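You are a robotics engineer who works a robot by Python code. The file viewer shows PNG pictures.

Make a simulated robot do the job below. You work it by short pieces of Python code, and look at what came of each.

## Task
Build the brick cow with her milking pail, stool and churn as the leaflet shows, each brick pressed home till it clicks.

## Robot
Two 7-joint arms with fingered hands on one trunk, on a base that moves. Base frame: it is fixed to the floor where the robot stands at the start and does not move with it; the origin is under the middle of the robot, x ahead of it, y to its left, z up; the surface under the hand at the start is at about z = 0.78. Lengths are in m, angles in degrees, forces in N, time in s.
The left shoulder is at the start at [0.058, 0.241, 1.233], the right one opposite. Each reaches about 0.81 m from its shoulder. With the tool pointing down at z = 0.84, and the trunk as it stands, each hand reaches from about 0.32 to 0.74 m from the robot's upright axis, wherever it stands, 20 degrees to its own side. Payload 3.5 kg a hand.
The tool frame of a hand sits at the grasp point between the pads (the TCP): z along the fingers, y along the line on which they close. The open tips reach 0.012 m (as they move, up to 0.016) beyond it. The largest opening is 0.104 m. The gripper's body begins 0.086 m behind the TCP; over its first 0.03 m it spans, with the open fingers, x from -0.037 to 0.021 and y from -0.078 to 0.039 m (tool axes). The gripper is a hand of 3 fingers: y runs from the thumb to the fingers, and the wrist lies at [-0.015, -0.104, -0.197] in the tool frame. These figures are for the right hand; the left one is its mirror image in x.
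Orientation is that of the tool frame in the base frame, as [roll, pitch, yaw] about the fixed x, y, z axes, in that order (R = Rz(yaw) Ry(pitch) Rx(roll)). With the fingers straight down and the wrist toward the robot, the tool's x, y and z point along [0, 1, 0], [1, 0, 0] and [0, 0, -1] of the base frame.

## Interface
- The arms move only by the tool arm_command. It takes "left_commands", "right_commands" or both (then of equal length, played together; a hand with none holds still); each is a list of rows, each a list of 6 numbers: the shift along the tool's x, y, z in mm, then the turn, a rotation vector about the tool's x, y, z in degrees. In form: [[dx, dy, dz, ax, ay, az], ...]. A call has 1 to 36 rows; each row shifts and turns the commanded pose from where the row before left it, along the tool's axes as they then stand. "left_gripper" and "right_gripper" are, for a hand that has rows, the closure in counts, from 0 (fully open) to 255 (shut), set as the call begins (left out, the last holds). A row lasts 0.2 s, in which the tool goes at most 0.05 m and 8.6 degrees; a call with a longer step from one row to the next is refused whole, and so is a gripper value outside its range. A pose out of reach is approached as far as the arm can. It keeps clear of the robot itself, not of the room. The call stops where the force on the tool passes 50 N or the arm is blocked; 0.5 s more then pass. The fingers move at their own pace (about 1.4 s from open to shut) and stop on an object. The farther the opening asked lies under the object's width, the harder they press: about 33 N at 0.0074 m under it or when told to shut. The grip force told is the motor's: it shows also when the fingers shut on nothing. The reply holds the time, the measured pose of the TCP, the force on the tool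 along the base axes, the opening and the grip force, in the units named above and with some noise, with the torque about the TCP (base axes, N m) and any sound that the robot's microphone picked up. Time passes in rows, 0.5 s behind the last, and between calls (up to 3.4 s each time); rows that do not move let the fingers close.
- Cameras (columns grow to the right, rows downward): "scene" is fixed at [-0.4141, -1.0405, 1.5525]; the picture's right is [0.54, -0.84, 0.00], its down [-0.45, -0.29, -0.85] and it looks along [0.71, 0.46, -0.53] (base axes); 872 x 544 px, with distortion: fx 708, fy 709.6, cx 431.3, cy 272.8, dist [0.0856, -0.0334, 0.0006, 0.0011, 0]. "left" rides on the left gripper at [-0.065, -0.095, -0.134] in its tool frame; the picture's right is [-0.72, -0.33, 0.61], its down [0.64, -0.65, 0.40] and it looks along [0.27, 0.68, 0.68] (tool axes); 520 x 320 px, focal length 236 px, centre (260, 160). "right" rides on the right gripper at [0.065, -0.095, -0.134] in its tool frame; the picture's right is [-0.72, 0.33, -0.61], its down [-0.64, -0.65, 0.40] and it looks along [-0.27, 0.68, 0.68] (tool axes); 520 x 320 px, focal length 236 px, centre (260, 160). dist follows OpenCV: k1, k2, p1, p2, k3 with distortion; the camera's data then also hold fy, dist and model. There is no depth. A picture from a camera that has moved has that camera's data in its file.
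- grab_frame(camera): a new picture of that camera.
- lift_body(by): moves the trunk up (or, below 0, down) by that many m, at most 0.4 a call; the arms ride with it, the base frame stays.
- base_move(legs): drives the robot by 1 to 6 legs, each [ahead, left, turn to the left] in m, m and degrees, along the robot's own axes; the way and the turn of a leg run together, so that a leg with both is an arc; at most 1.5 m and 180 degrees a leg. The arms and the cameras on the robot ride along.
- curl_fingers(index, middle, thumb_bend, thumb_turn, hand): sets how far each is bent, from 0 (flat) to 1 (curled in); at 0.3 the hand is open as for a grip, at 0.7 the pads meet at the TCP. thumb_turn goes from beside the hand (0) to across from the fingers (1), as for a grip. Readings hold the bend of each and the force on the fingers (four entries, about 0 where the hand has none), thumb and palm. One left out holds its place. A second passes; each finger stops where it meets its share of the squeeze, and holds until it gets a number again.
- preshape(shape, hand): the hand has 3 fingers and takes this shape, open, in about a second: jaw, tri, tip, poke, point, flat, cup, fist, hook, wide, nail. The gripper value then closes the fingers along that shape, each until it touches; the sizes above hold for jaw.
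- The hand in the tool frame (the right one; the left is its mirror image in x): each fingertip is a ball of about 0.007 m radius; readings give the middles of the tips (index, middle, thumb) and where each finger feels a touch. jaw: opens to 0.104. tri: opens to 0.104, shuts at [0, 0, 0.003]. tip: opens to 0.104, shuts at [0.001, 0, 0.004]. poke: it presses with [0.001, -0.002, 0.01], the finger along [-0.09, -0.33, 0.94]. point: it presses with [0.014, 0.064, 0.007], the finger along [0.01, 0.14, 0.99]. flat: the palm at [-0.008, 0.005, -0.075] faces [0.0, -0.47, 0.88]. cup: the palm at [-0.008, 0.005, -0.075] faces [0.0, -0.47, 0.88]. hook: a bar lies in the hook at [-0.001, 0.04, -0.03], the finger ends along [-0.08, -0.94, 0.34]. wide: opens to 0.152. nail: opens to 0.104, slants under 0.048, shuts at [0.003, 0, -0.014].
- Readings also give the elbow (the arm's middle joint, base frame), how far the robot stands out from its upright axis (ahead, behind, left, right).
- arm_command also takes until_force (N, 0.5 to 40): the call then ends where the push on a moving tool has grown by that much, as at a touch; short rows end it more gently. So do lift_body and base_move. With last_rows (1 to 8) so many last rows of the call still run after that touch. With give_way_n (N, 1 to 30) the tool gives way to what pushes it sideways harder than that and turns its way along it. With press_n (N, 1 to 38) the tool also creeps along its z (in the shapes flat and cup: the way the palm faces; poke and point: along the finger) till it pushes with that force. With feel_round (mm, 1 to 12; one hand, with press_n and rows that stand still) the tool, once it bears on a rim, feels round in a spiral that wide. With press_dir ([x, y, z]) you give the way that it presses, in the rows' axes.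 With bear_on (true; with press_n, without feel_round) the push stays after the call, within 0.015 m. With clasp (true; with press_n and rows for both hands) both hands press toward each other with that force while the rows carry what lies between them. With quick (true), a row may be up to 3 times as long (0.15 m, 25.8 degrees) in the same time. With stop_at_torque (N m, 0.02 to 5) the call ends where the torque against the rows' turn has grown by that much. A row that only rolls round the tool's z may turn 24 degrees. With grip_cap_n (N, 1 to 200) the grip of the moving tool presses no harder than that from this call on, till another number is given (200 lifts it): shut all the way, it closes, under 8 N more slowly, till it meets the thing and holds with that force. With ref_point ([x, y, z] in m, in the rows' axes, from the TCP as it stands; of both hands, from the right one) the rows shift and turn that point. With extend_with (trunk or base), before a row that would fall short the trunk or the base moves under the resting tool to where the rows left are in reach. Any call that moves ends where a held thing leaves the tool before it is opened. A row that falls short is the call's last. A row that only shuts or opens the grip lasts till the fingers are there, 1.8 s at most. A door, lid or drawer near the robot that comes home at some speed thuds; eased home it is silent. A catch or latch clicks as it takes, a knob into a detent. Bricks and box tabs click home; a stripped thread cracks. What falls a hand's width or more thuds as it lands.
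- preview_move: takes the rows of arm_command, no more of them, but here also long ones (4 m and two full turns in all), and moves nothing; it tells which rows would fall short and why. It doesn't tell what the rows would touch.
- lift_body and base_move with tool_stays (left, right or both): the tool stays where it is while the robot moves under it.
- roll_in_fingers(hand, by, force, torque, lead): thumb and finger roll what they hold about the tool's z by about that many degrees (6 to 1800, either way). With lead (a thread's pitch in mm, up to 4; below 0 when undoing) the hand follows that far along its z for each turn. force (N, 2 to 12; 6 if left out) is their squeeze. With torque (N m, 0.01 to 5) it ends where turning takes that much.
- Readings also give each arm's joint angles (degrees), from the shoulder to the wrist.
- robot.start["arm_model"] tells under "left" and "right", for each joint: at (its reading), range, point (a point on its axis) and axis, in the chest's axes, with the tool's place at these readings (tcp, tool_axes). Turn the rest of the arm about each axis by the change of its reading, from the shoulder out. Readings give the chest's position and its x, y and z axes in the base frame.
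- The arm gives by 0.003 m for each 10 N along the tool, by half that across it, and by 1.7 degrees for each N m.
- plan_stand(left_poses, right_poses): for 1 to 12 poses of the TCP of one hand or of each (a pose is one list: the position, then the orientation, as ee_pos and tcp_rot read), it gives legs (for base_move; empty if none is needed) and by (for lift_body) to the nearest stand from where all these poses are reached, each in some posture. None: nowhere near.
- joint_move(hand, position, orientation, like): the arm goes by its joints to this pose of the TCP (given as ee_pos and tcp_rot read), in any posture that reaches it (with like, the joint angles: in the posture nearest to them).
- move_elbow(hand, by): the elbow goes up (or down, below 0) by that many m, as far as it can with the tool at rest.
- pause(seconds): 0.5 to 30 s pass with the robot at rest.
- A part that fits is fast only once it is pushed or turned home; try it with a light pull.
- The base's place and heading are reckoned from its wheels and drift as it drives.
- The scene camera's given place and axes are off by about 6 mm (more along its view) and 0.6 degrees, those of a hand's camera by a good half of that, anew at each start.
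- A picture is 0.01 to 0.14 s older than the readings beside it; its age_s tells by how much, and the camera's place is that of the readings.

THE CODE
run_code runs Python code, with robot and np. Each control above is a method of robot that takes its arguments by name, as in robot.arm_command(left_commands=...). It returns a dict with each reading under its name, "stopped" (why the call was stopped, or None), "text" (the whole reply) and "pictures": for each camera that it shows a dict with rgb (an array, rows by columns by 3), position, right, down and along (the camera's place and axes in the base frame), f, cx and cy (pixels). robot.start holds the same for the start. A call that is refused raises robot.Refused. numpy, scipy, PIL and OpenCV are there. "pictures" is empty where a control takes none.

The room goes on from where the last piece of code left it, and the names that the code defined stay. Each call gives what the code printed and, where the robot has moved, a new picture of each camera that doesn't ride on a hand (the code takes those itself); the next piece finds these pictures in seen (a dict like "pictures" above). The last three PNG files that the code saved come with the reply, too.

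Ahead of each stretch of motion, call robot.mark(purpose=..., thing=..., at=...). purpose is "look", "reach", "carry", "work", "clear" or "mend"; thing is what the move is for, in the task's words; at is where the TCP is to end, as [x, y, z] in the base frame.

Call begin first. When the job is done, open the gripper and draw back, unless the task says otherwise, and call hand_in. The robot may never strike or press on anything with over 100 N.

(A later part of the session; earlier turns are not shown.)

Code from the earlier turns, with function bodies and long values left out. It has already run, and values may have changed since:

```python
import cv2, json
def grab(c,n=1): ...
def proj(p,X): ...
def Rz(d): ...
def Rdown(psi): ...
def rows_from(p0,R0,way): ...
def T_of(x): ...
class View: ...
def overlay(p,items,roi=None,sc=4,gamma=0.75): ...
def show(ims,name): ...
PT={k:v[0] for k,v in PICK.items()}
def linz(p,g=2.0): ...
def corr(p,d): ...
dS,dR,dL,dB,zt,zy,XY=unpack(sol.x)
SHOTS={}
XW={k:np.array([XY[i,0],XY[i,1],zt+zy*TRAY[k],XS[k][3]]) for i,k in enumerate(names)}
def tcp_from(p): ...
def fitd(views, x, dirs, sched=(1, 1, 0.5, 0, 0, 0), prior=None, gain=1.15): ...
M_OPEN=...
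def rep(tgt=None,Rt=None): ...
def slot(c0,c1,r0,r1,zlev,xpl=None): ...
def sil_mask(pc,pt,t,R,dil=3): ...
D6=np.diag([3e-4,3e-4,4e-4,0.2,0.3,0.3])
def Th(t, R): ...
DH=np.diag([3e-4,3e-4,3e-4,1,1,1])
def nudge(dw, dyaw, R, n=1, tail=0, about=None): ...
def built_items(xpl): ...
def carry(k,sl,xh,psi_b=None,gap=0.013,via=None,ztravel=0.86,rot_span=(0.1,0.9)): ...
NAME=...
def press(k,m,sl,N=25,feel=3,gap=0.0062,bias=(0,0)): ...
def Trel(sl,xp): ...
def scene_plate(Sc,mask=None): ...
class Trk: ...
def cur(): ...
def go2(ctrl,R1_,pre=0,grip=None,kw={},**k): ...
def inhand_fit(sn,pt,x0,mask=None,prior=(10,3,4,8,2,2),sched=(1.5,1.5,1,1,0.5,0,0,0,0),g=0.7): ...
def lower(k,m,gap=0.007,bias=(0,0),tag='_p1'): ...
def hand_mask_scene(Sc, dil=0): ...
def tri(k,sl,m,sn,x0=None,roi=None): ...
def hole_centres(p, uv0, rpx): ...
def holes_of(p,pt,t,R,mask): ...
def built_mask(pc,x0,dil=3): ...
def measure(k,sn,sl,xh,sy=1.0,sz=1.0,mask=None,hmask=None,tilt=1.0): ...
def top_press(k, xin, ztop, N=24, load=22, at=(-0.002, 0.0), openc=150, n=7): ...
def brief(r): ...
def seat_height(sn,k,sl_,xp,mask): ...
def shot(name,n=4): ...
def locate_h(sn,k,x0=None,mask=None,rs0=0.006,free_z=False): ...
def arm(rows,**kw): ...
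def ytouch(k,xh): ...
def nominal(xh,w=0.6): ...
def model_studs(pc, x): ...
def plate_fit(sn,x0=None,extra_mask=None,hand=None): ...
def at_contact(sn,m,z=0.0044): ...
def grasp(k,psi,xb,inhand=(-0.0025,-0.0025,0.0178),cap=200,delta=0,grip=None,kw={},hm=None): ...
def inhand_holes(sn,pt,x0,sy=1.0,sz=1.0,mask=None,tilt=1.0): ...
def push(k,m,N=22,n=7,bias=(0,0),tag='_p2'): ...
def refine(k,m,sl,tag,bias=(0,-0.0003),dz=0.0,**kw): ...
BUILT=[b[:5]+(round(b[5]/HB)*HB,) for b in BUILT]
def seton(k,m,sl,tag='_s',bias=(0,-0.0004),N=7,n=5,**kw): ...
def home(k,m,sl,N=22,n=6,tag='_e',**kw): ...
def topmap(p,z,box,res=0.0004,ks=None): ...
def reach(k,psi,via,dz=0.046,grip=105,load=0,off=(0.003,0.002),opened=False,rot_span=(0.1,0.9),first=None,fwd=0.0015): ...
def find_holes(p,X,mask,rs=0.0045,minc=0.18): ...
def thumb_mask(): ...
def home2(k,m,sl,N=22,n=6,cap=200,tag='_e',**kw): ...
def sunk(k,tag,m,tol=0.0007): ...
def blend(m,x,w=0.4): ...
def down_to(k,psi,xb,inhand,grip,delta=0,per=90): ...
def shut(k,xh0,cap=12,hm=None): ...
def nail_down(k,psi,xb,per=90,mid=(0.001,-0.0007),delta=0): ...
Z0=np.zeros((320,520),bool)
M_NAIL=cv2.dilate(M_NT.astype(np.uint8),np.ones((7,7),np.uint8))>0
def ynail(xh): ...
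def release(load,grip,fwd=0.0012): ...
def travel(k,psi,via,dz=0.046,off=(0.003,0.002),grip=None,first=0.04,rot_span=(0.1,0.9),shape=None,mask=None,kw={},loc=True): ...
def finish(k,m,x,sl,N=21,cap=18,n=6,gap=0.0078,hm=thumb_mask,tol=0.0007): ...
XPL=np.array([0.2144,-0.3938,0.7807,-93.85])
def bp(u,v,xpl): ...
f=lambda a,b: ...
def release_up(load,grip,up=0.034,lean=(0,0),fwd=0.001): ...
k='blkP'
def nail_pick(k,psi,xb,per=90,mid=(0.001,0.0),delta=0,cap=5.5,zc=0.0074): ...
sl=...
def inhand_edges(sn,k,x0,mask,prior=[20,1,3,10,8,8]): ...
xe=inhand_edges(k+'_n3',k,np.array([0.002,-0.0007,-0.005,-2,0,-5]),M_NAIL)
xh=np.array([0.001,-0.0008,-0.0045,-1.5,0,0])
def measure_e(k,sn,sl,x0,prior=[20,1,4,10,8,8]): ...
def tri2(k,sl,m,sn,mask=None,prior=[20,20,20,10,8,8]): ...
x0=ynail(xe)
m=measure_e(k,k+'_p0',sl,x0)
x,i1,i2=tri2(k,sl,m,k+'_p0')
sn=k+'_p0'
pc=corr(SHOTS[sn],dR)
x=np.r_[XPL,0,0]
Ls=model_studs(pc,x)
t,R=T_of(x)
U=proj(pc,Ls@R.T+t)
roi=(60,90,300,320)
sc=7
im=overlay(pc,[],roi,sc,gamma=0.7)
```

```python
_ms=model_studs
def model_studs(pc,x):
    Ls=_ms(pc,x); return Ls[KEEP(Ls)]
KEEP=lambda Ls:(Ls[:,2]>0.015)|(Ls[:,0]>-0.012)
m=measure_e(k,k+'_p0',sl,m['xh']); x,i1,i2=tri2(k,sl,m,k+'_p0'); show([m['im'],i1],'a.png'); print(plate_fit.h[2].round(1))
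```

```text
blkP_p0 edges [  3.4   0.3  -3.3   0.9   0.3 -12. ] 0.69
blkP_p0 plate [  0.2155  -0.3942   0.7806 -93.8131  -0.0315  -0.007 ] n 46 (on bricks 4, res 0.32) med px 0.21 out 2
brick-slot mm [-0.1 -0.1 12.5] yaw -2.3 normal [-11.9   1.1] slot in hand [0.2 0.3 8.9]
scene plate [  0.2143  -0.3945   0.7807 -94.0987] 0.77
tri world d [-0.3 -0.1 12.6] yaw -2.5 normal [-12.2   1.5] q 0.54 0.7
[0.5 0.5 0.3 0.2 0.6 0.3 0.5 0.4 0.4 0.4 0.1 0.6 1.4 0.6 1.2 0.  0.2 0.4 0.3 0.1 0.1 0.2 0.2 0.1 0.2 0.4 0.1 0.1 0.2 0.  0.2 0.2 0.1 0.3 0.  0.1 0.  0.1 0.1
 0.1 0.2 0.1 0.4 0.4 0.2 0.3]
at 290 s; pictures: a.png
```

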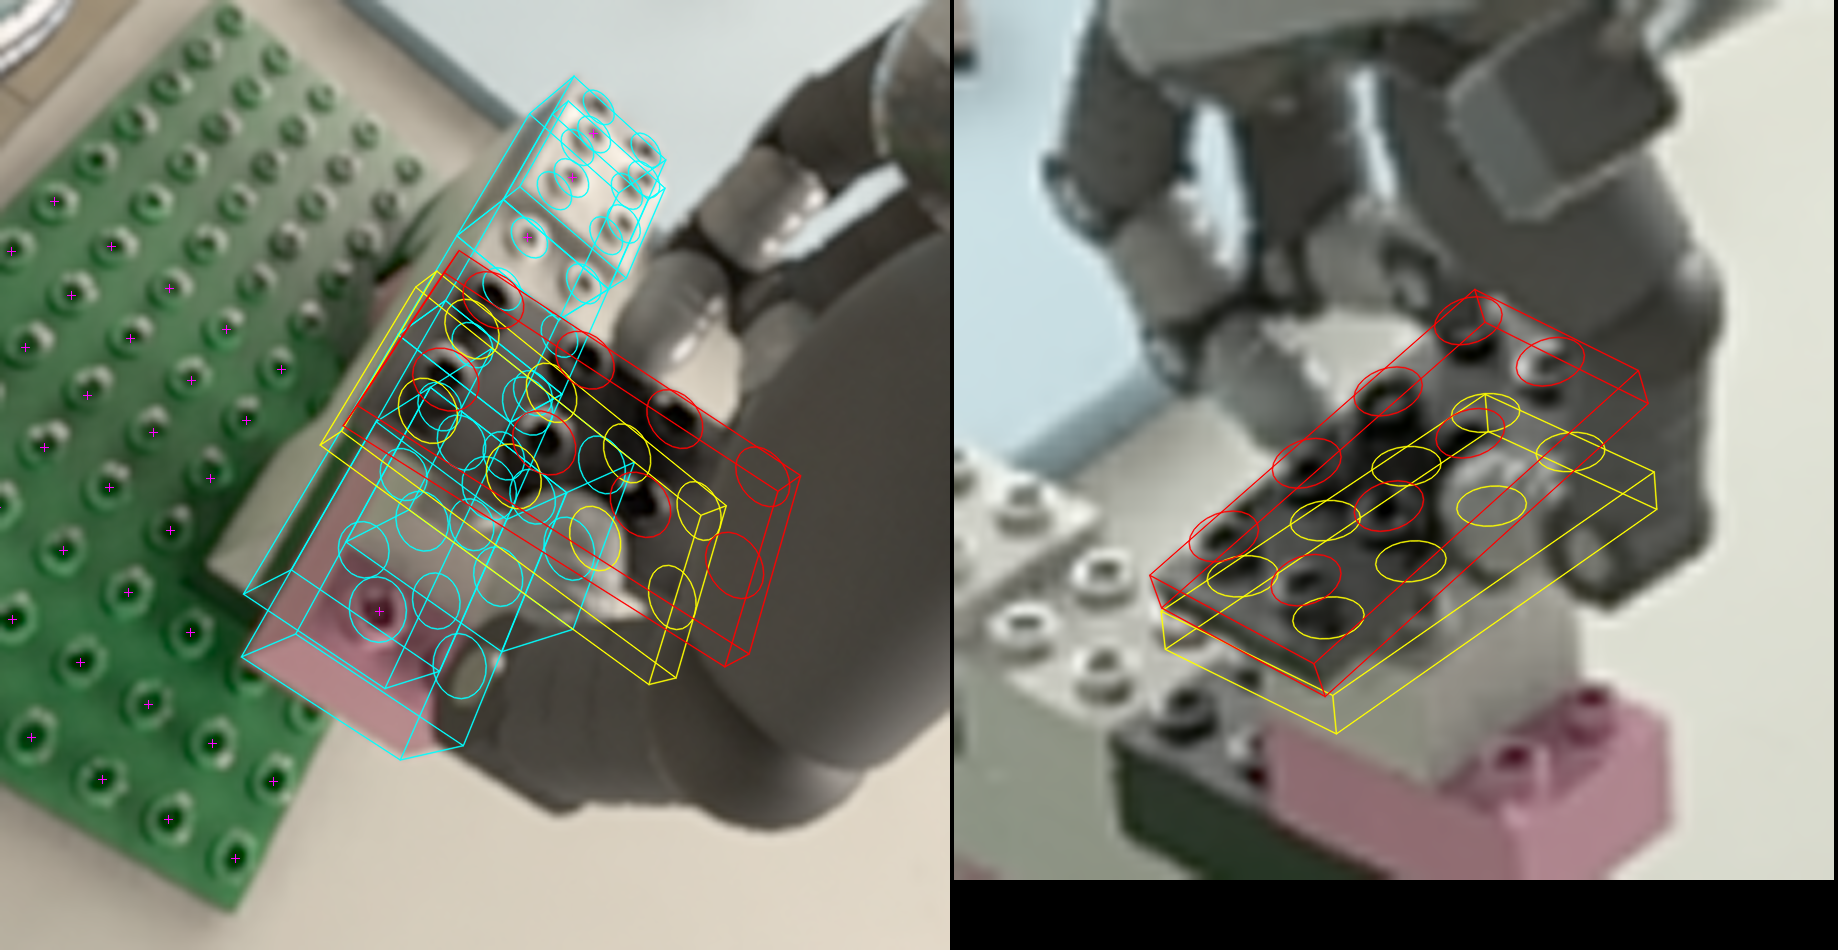

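```python
XPL=np.array([0.215,-0.3942,0.7807,-93.85])
R=m['R']; robot.mark(purpose='work',thing=NAME[k],at=[float(v) for v in m['t']-m['d']])
r=arm(nudge([0.0008,0.0,-0.0028],2.4,R,about=(0.0,0.0,-0.007))); brief(r); rep(); shot(k+'_p1',6)
m=measure_e(k,k+'_p1',sl,ynail(m['xh'])); x,i1,i2=tri2(k,sl,m,k+'_p1'); show([m['im'],i1],'a.png')
```

```text
t 290.7 stop: None heard: None F [-0.3, 0.4, 0.5] w 0.0267 gf 5.4 q [-41.3, 60.5, 63.2, 45.9, 98.9, -105.4, -121.5]
  touch [[-0.4, 15.6, -9.4], None, [-0.5, -15.5, -8.4]] ff [5.0, 0.0, 0.1, 0.0, 5.2, 0.0]
tcp [ 0.245  -0.4444  0.9074] psi 86.97 tilt [0.05 0.21]
blkP_p1 edges [  3.6   0.1  -3.6   1.1   0.8 -12.3] 0.71
blkP_p1 plate [  0.2147  -0.3945   0.7801 -93.5493  -0.1012   0.0085] n 46 (on bricks 4, res 0.16) med px 0.17 out 0
brick-slot mm [ 0.7 -0.  10.7] yaw -0.6 normal [-12.2   1.3] slot in hand [ 1.2 -0.1  6.7]
scene plate [  0.2143  -0.3946   0.7807 -94.1177] 0.77
tri world d [ 0.8  0.4 10.3] yaw -0.6 normal [-12.3   1.6] q 0.59 0.72
at 291 s; pictures: scene, a.png
```

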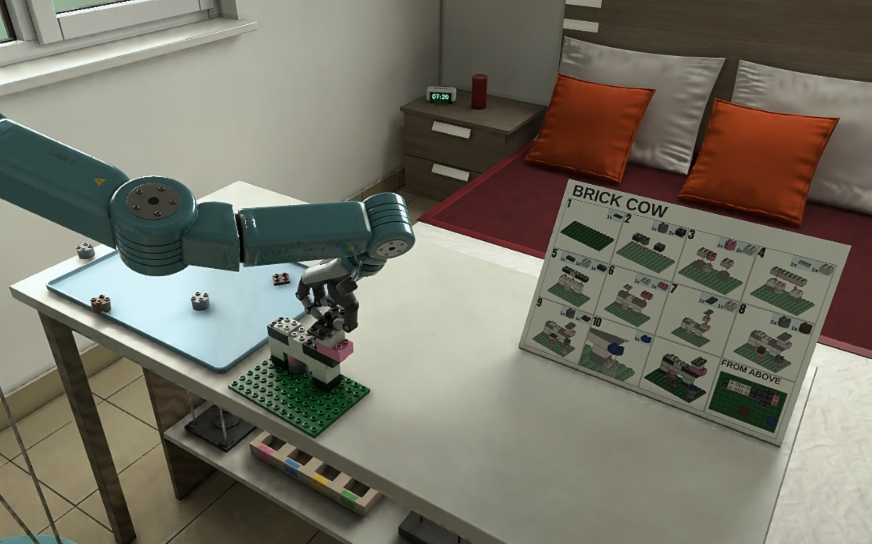

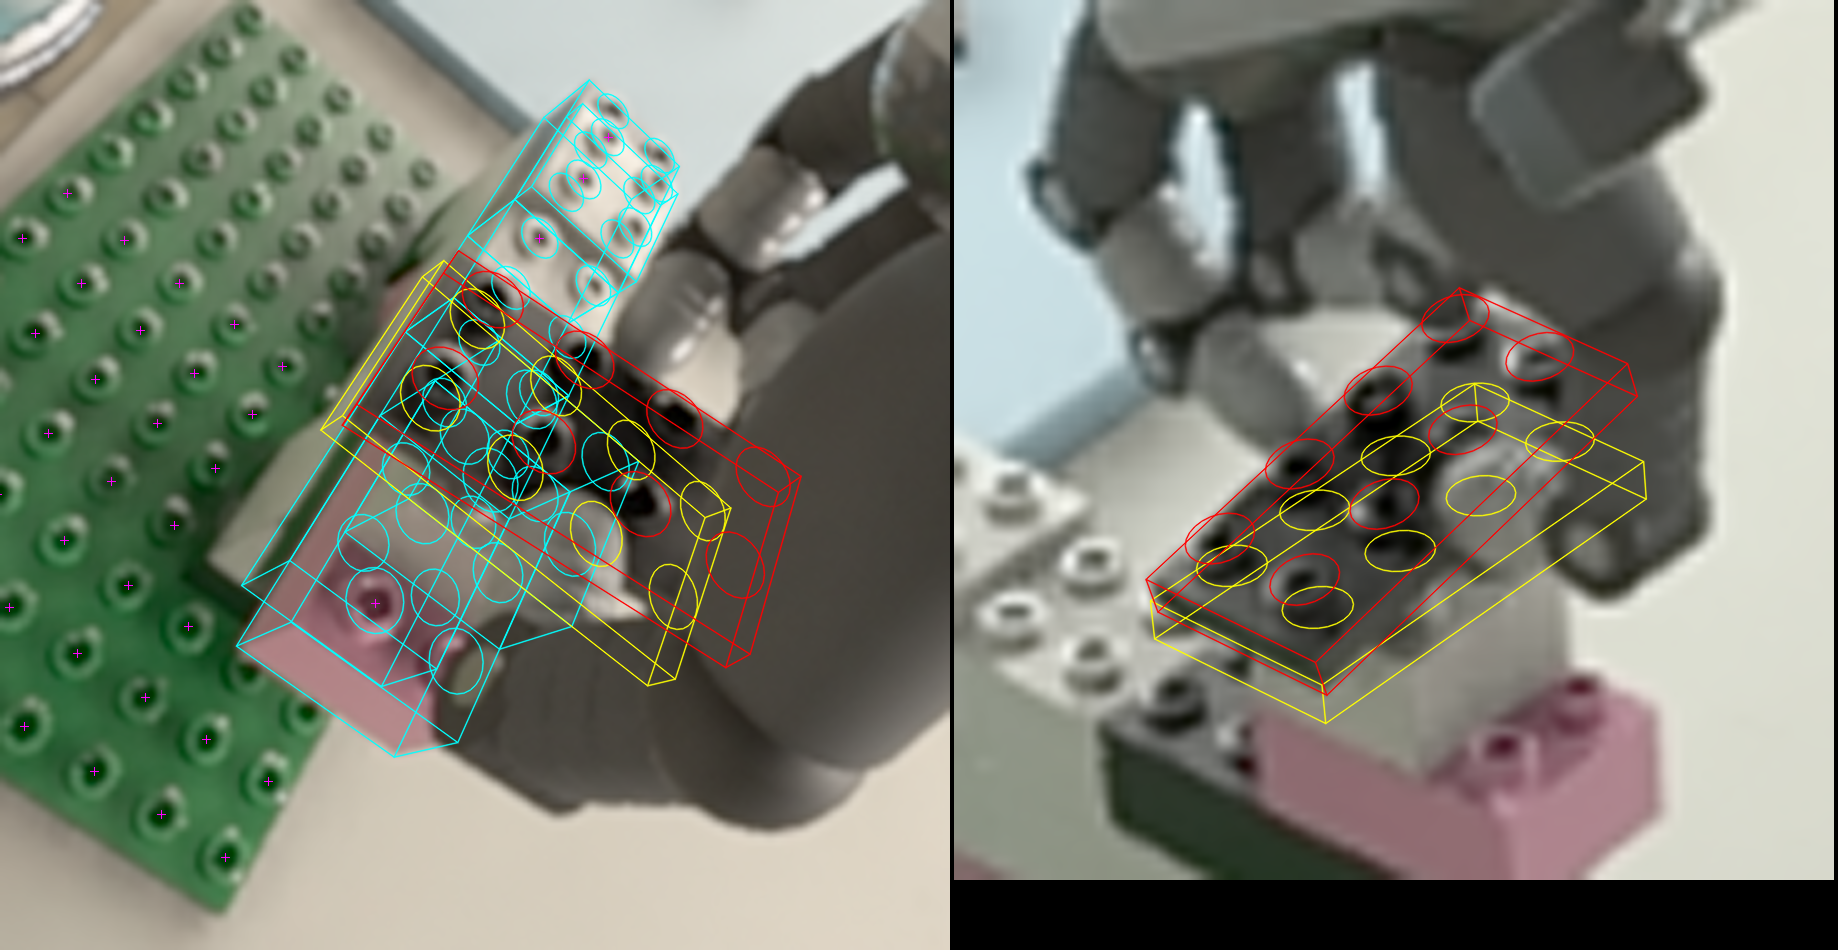

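```python
R=m['R']
r=arm(nudge([0.0,-0.0002,-0.002],0.5,R,about=(0.0,0.0,-0.007))+[[0]*6]*6,press_n=6); brief(r); rep(); shot(k+'_s1',6)
x0=ynail(m['xh']); x0[0]=0.001; x0[2]=-0.0055; x0[5]=-2
m=measure_e(k,k+'_s1',sl,x0); x,i1,i2=tri2(k,sl,m,k+'_s1'); show([m['im'],i1],'a.png')
```

```text
t 292.2 stop: None heard: None F [1.5, -1.0, 5.6] w 0.0269 gf 5.3 q [-39.2, 61.1, 60.4, 43.5, 98.6, -104.9, -123.8]
  touch [[0.1, 15.4, -10.6], None, [0.7, -16.0, -8.5]] ff [7.4, 0.1, 0.1, 0.0, 7.9, 0.0]
tcp [ 0.2453 -0.4444  0.8986] psi 87.55 tilt [0.04 0.13]
blkP_s1 edges [ 1.2 -0.4 -5.5  2.   0.3 -2.2] 0.74
blkP_s1 plate [  0.2148  -0.3943   0.7802 -93.6828  -0.2204  -0.0705] n 46 (on bricks 4, res 0.25) med px 0.18 out 3
brick-slot mm [ 0.5 -0.6  3.3] yaw -0.8 normal [-2.2  0.2] slot in hand [ 1.2  0.2 -2.2]
scene plate [  0.2142  -0.3943   0.7807 -94.1136] 0.76
tri world d [ 0.4 -0.7  3.1] yaw -0.7 normal [-1.6  0.6] q 0.71 0.74
at 292 s; pictures: scene, a.png
```

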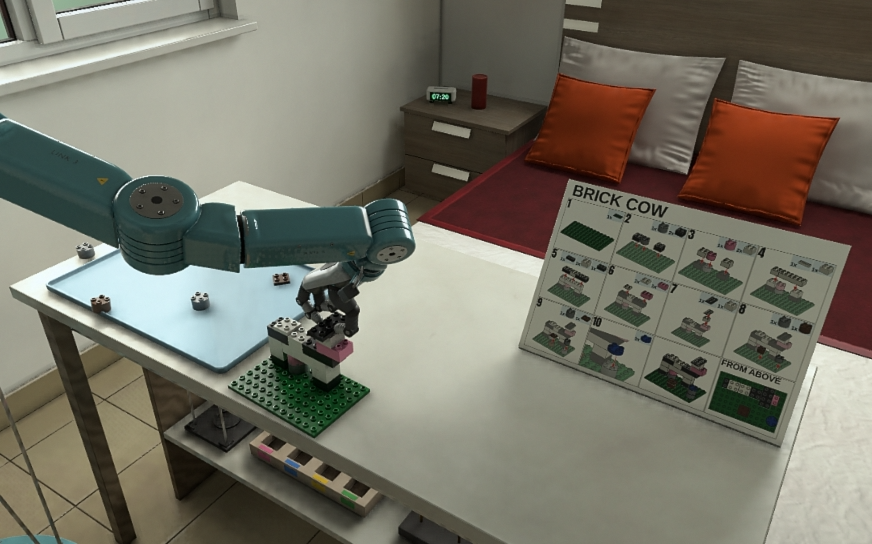

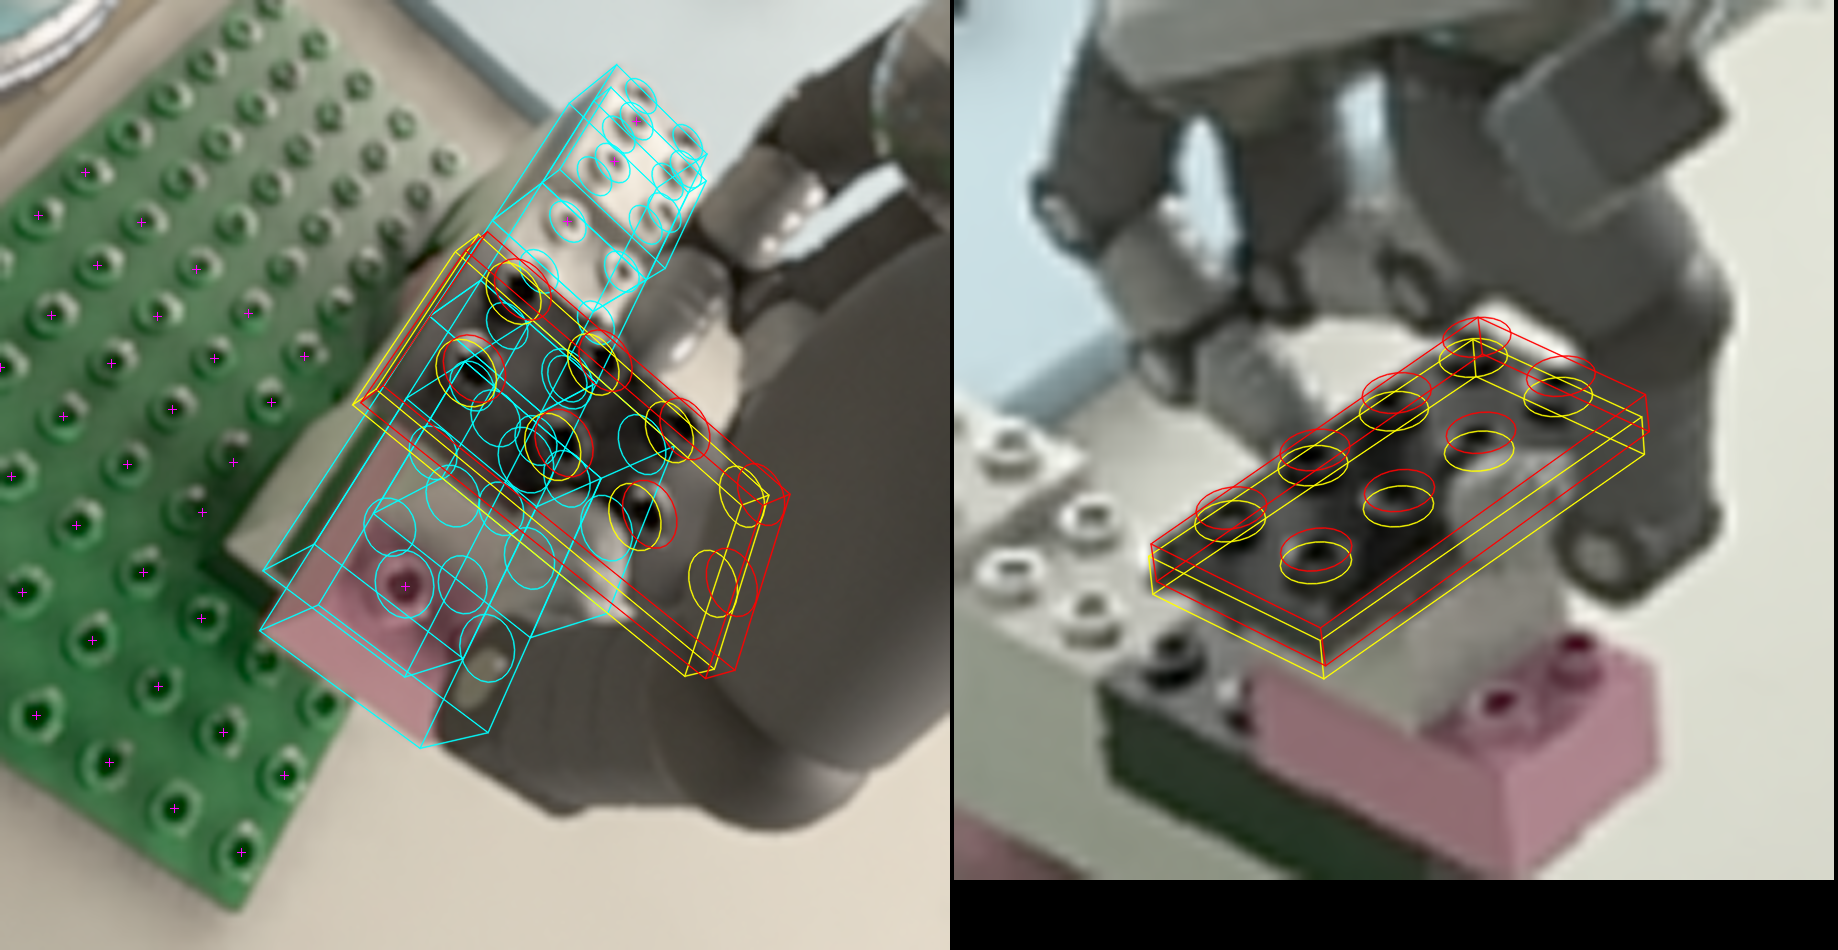

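```python
r=arm([[0]*6]*7,press_n=20,right_gripper=255,grip_cap_n=14); brief(r); print(r.get('right_mean force')); rep(); shot(k+'_e',6)
x0=ynail(m['xh']); x0[2]=-0.006; x0[5]=0
m=measure_e(k,k+'_e',sl,x0); x,i1,i2=tri2(k,sl,m,k+'_e'); show([m['im'],i2],'a.png')
```

```text
t 293.8 stop: None heard: click F [-1.2, -3.2, 16.8] w 0.0275 gf 14.2 q [-37.0, 61.7, 57.8, 41.0, 98.2, -104.3, -125.7]
  touch [[-0.5, 15.8, -8.4], None, [0.4, -16.6, -13.5]] ff [16.5, 0.0, 0.0, 0.0, 25.4, 0.0]
[0.19, -1.24, 12.0]
tcp [ 0.2465 -0.4436  0.8903] psi 87.74 tilt [0.24 0.28]
blkP_e edges [ 1.8 -0.1 -8.7  2.9 -3.8 -2.4] 0.55
blkP_e plate [  0.2156  -0.3933   0.7809 -93.7214  -0.1239  -0.0117] n 48 (on bricks 4, res 0.15) med px 0.15 out 3
brick-slot mm [ 0.6  0.6 -2.4] yaw -1.5 normal [-2.8 -4. ] slot in hand [  1.8   0.3 -11.2]
scene plate [  0.2142  -0.3943   0.7807 -94.1218] 0.76
tri world d [ 0.9  2.  -3.4] yaw -0.5 normal [-2.4 -4.8] q 0.53 0.56
at 294 s; pictures: scene, a.png
```

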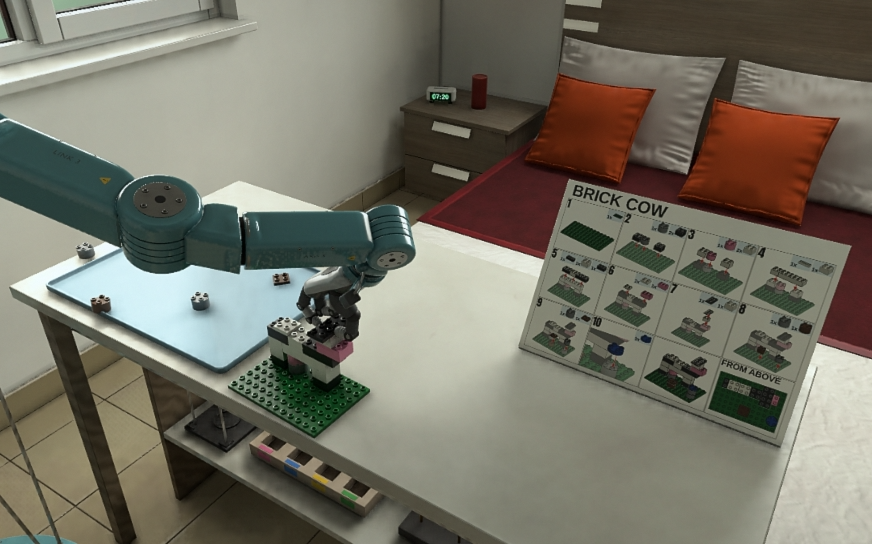

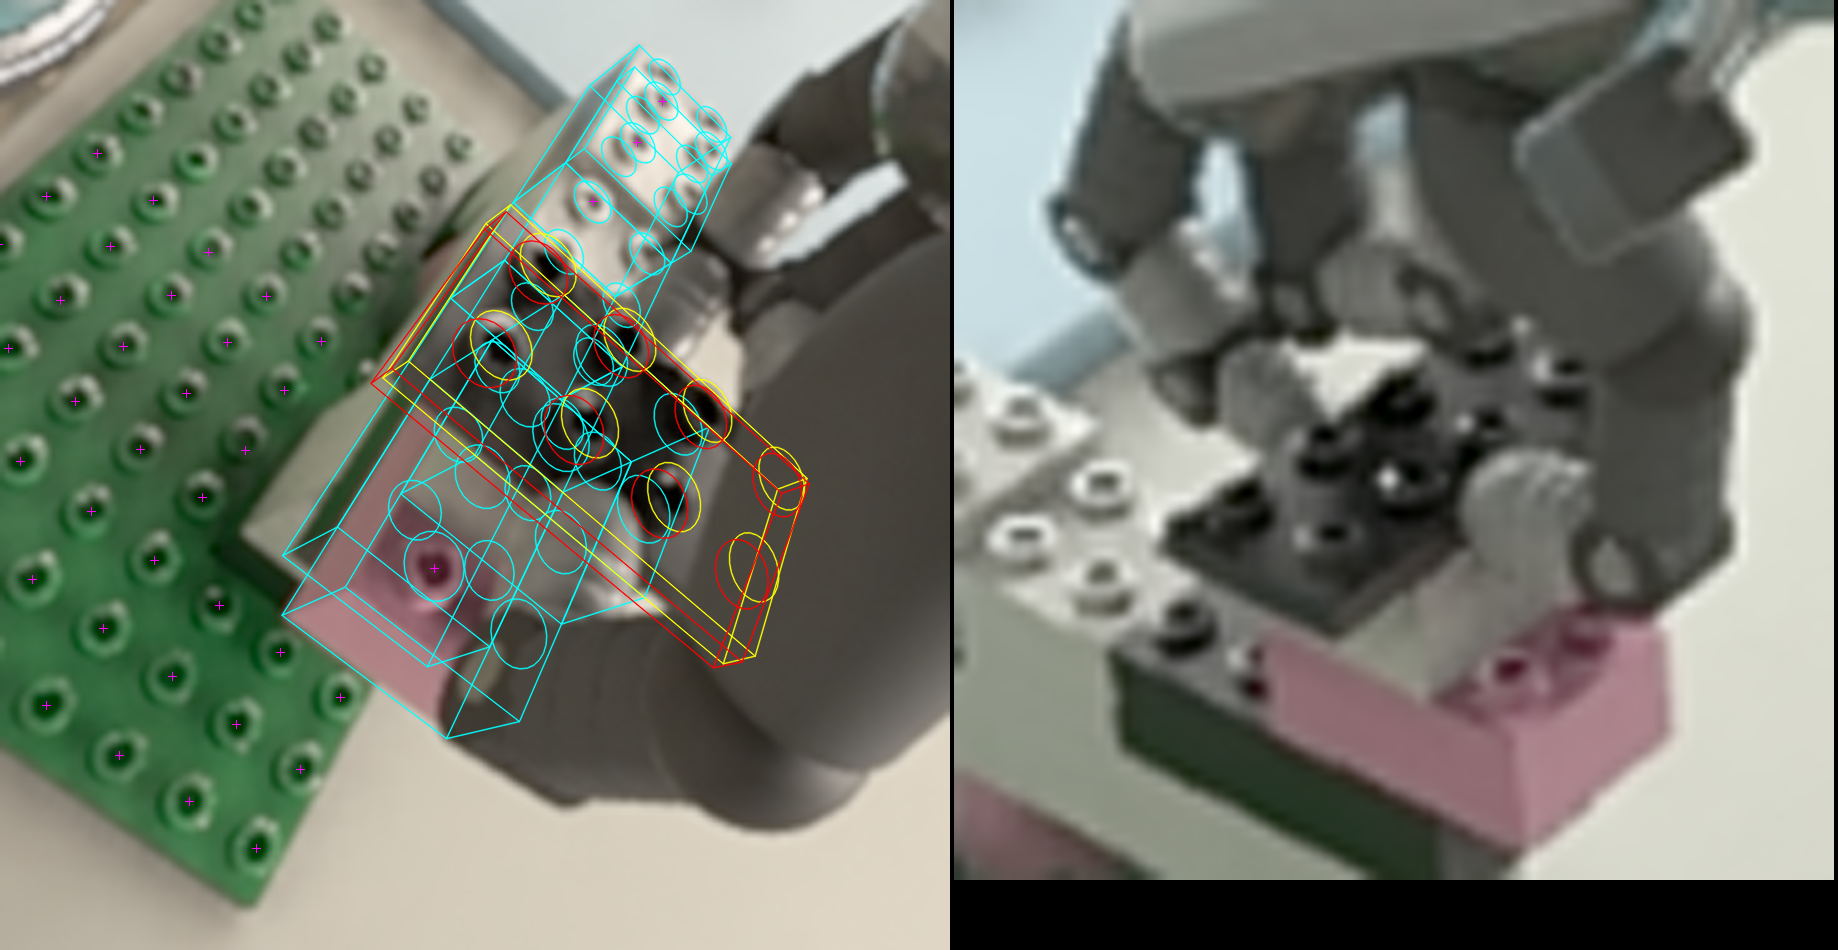

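```python
BUILT.append((k,)+sl); XPL=np.array([0.215,-0.3938,0.7807,-93.8])
x0=np.r_[0.195,0.051,0.7856,-1,0,0]
Vs=[View(linz(corr(SHOTS[s],dR),0.7),PT['brR'],x0,blur=0.9,mask=mk) for s,mk in [('wHid_h',M_OPEN),('wP_n3',M_NAIL),('wP_h',M_OPEN)]]
Sc=corr(grab('scene',8),dS); Vs.append(View(linz(Sc,0.7),PT['brR'],x0,blur=0.6))
xb=fitd(Vs,x0,D6,sched=(3,3,2,2,1,1,0,0,0),prior=[50,50,50,30,20,20]); print(xb,[round(v.q,2) for v in Vs])
u,v=proj(Sc,xb[:3])[0].astype(int)
show([overlay(corr(SHOTS['wHid_h'],dR),[(PT['brR'],xb)],(195,135,275,215),7),overlay(corr(SHOTS['wP_n3'],dR),[(PT['brR'],xb)],(20,220,180,320),4),overlay(Sc,[(PT['brR'],xb)],(u-25,v-30,u+25,v+20),11)],'a.png')
t,R=cur()
def pv(poses):
    way=[(np.array(p[:3]),Rdown(p[3])) for p in poses]; return robot.preview_move(right_commands=rows_from(t,R,way))['text']
s1=slot(5,6,5,6,0); s2=slot(10,11,5,6,0); print(s1,s2)
print(pv([(0.246,-0.444,0.96,87),(0.27,-0.2,0.96,40),(0.25,-0.15,0.93,-10),(0.2,-0.3,0.93,-60),(s1[0],s1[1],0.9,-94),(s1[0],s1[1],0.80,-94),(s2[0],s2[1],0.80,-94),(s2[0],s2[1],0.95,-94)]))
```

```text
[ 0.1945  0.0527  0.7818 -2.0889  0.0978  0.4693] [np.float64(0.78), np.float64(0.1), np.float64(0.13), np.float64(0.21)]
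[ 0.1831 -0.3917  0.7855] [ 0.1778 -0.4715  0.7855]
right hand would fall short: row 3, 4, 5 (row 3: joint 4 at its end (1 is at the shoulder); short by 0.024 m and 20.0 degrees; another posture of the arm reaches the last pose; with extend_with the robot looks for a place from which the rows are in reach)
right fingertips at the last pose, as now bent (base frame): [[0.178, -0.492, 0.957], [0.168, -0.468, 1.001], [0.181, -0.452, 0.96]]
at 294 s; pictures: scene, a.png
```

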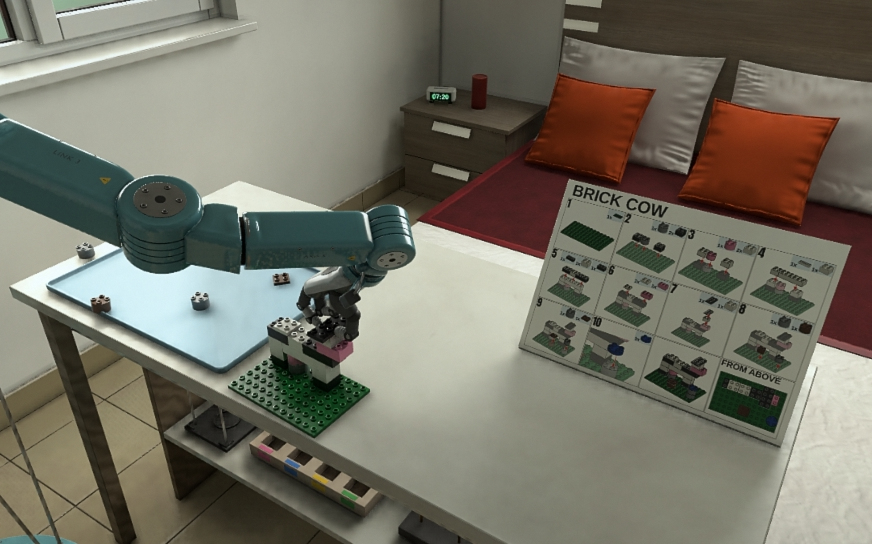

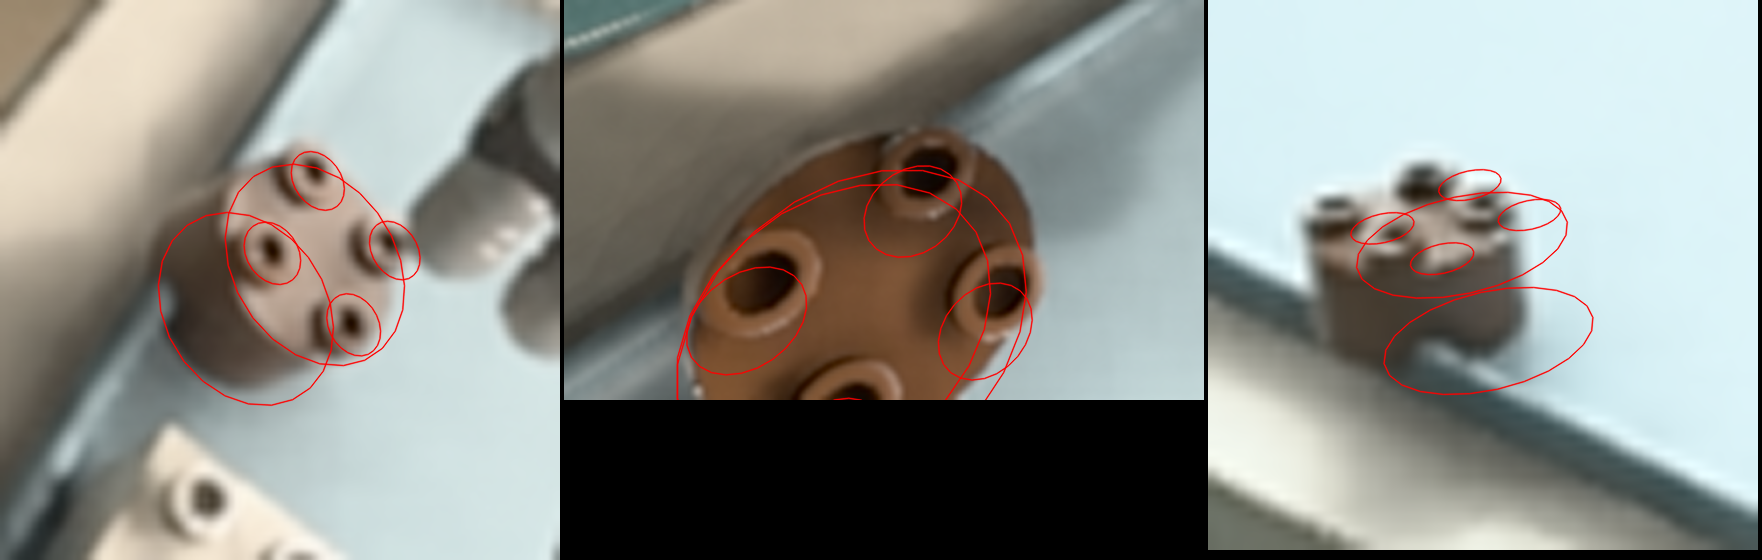

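```python
best=[]
for x0 in ([0.186,0.056,0.786,-1,0,0],[0.186,0.053,0.789,-1,0,0],[0.189,0.055,0.786,-1,0,0]):
    x0=np.array(x0,float)
    Vs=[View(linz(corr(SHOTS[s],dR),0.7),PT['brR'],x0,blur=0.9,mask=mk) for s,mk in [('wHid_h',M_OPEN),('wP_n3',M_NAIL),('wP_h',M_OPEN)]]
    Vs.append(View(linz(Sc,0.7),PT['brR'],x0,blur=0.6))
    xb=fitd(Vs,x0,D6,sched=(3,3,3,2,2,2,1,1,0,0,0),prior=[50,50,50,30,20,20]); print(xb,[round(float(v.q),2) for v in Vs]); best.append((sum(v.q for v in Vs),xb))
xb=max(best,key=lambda a:a[0])[1]
show([overlay(corr(SHOTS['wHid_h'],dR),[(PT['brR'],xb)],(195,135,275,215),7),overlay(corr(SHOTS['wP_n3'],dR),[(PT['brR'],xb)],(20,220,180,320),4),overlay(Sc,[(PT['brR'],xb)],(u-25,v-30,u+25,v+20),11)],'a.png')
show([overlay(corr(SHOTS['wHid_g0'],dR),[],(220,110,300,190),8,gamma=0.6),overlay(corr(SHOTS['wHid_h'],dR),[],(195,135,275,215),8,gamma=0.6),overlay(Sc,[],(u-25,v-30,u+25,v+20),12,gamma=0.6)],'b.png')
```

```text
[ 0.1848  0.0549  0.7882 -0.3249 -1.4593  3.0552] [0.27, 0.15, 0.11, 0.7]
[ 0.1853  0.0527  0.789  -1.1476 -0.5075  3.5382] [0.25, 0.13, 0.12, 0.83]
[ 0.1898  0.0544  0.7858 -0.782  -1.5615  5.2885] [0.28, 0.84, 0.72, 0.66]
at 294 s; pictures: a.png, b.png
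```

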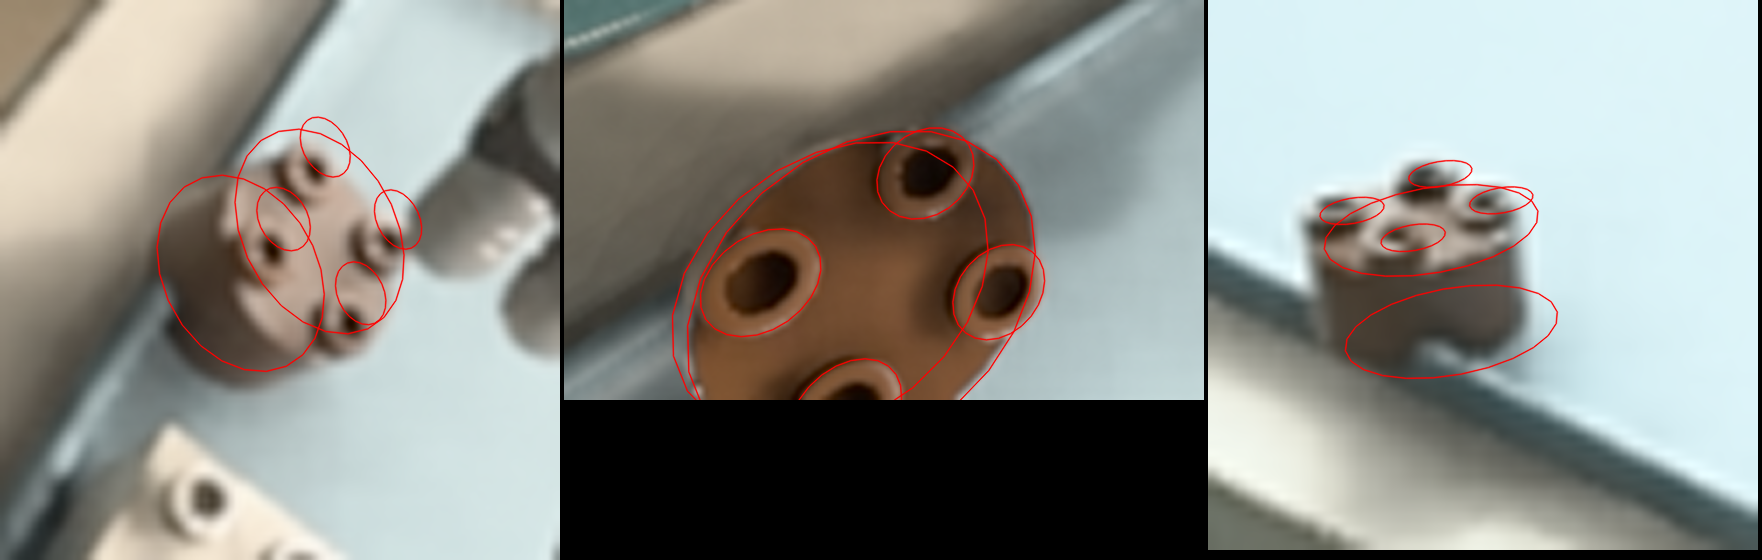

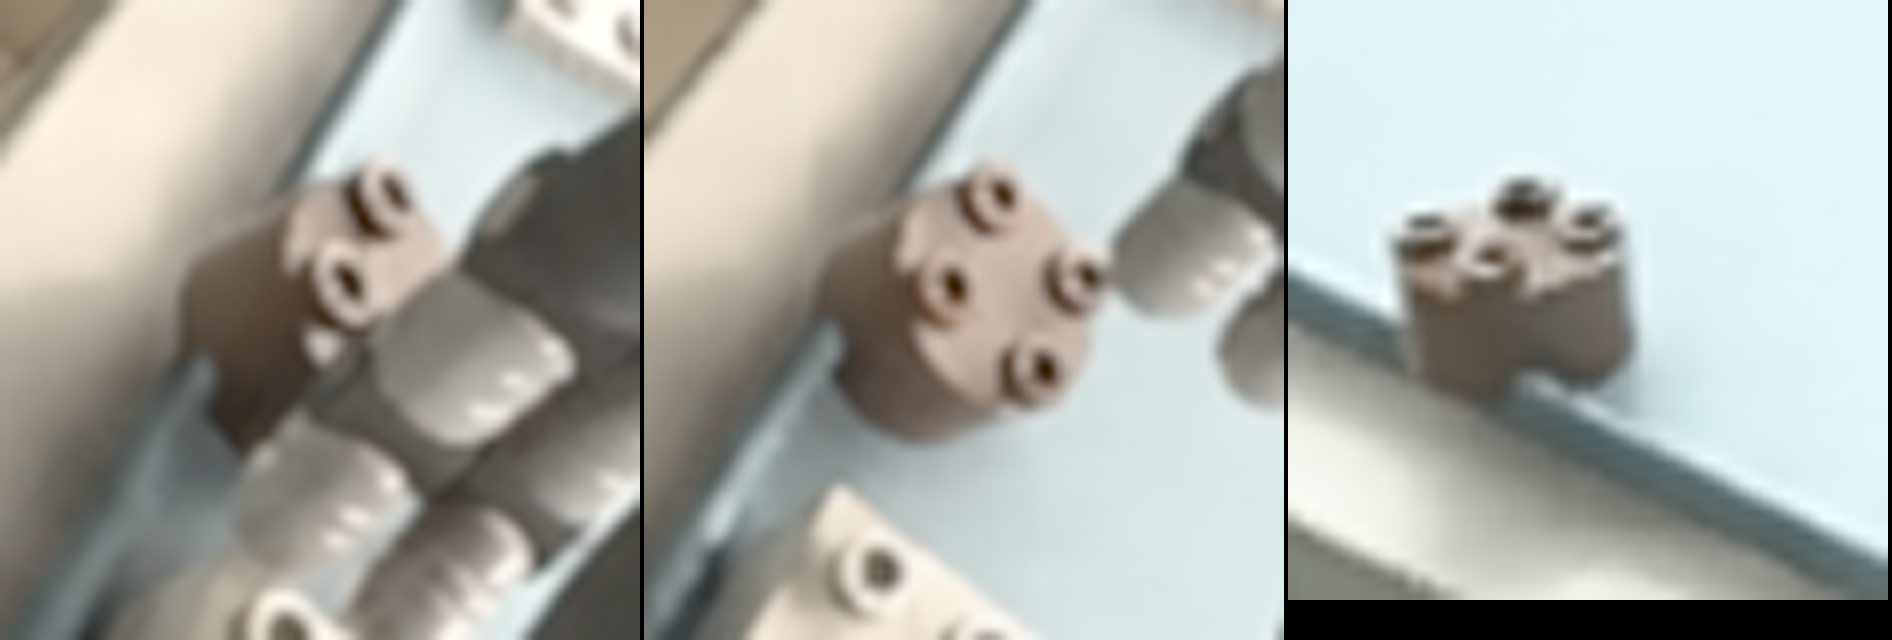

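```python
k='brR'; XW[k]=np.array([0.187,0.053,0.788,-1.0])
release(17,146,fwd=0)
travel(k,89,[(0.248,-0.36,0.945),(0.235,-0.15,0.92),(0.195,0.01,0.885)],dz=0.042,off=(0.0025,0.001),first=0.035,shape='jaw',loc=False)
Sc=corr(grab('scene',8),dS); hm,_=hand_mask_scene(Sc,2)
pc=corr(SHOTS[k+'_h'],dR); x1=locate_h(k+'_h',k,mask=Z0,free_z=True)
x0=np.r_[x1,0,3]
V=View(linz(pc,0.7),PT[k],x0,blur=0.9); xb=fitd([V],x0,D6,sched=(2,2,1,1,0,0,0),prior=[50,50,50,30,20,20]); print(xb,V.q)
show([overlay(pc,[(PT[k],xb)],(170,160,290,280),8,gamma=0.7),overlay(pc,[],(170,160,290,280),8,gamma=0.7)],'a.png')
```

```text
t 295.5 stop: None heard: None F [-0.4, -0.2, 0.2] w 0.0428 gf 0.0 q [-39.1, 60.8, 60.6, 43.9, 98.2, -105.0, -123.7]
  rows 16 dev [[1.1, -2.0, -3.0], [-0.2, -1.1, -2.3]]
t 299.2 stop: None heard: None F [-0.3, 0.1, 0.0] w 0.0433 gf 0.0 q [-15.1, 39.4, -1.4, 132.3, 56.4, -70.7, -33.5]
t 300.1 stop: None heard: None F [-0.1, 0.4, 0.0] w 0.0946 gf 0.2 q [-15.1, 39.5, -1.3, 132.3, 56.5, -70.7, -33.4]
tcp [0.185  0.0525 0.8458] psi 89.05 tilt [ 0.08 -0.08] err mm [ 0.5 -1.5 -2.4] rot err [-0.08 -0.08  0.05]
brR_h brR [ 0.1911  0.0542  0.7854 -2.2356] d [ 4.1  1.2 -2.6 -1.2] n 4 res [0.56 0.63 0.51 0.84]
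[ 0.1883  0.0543  0.7858 -1.3357  0.3975  5.7952] 0.8579643026671313
at 309 s; pictures: scene, a.png
```

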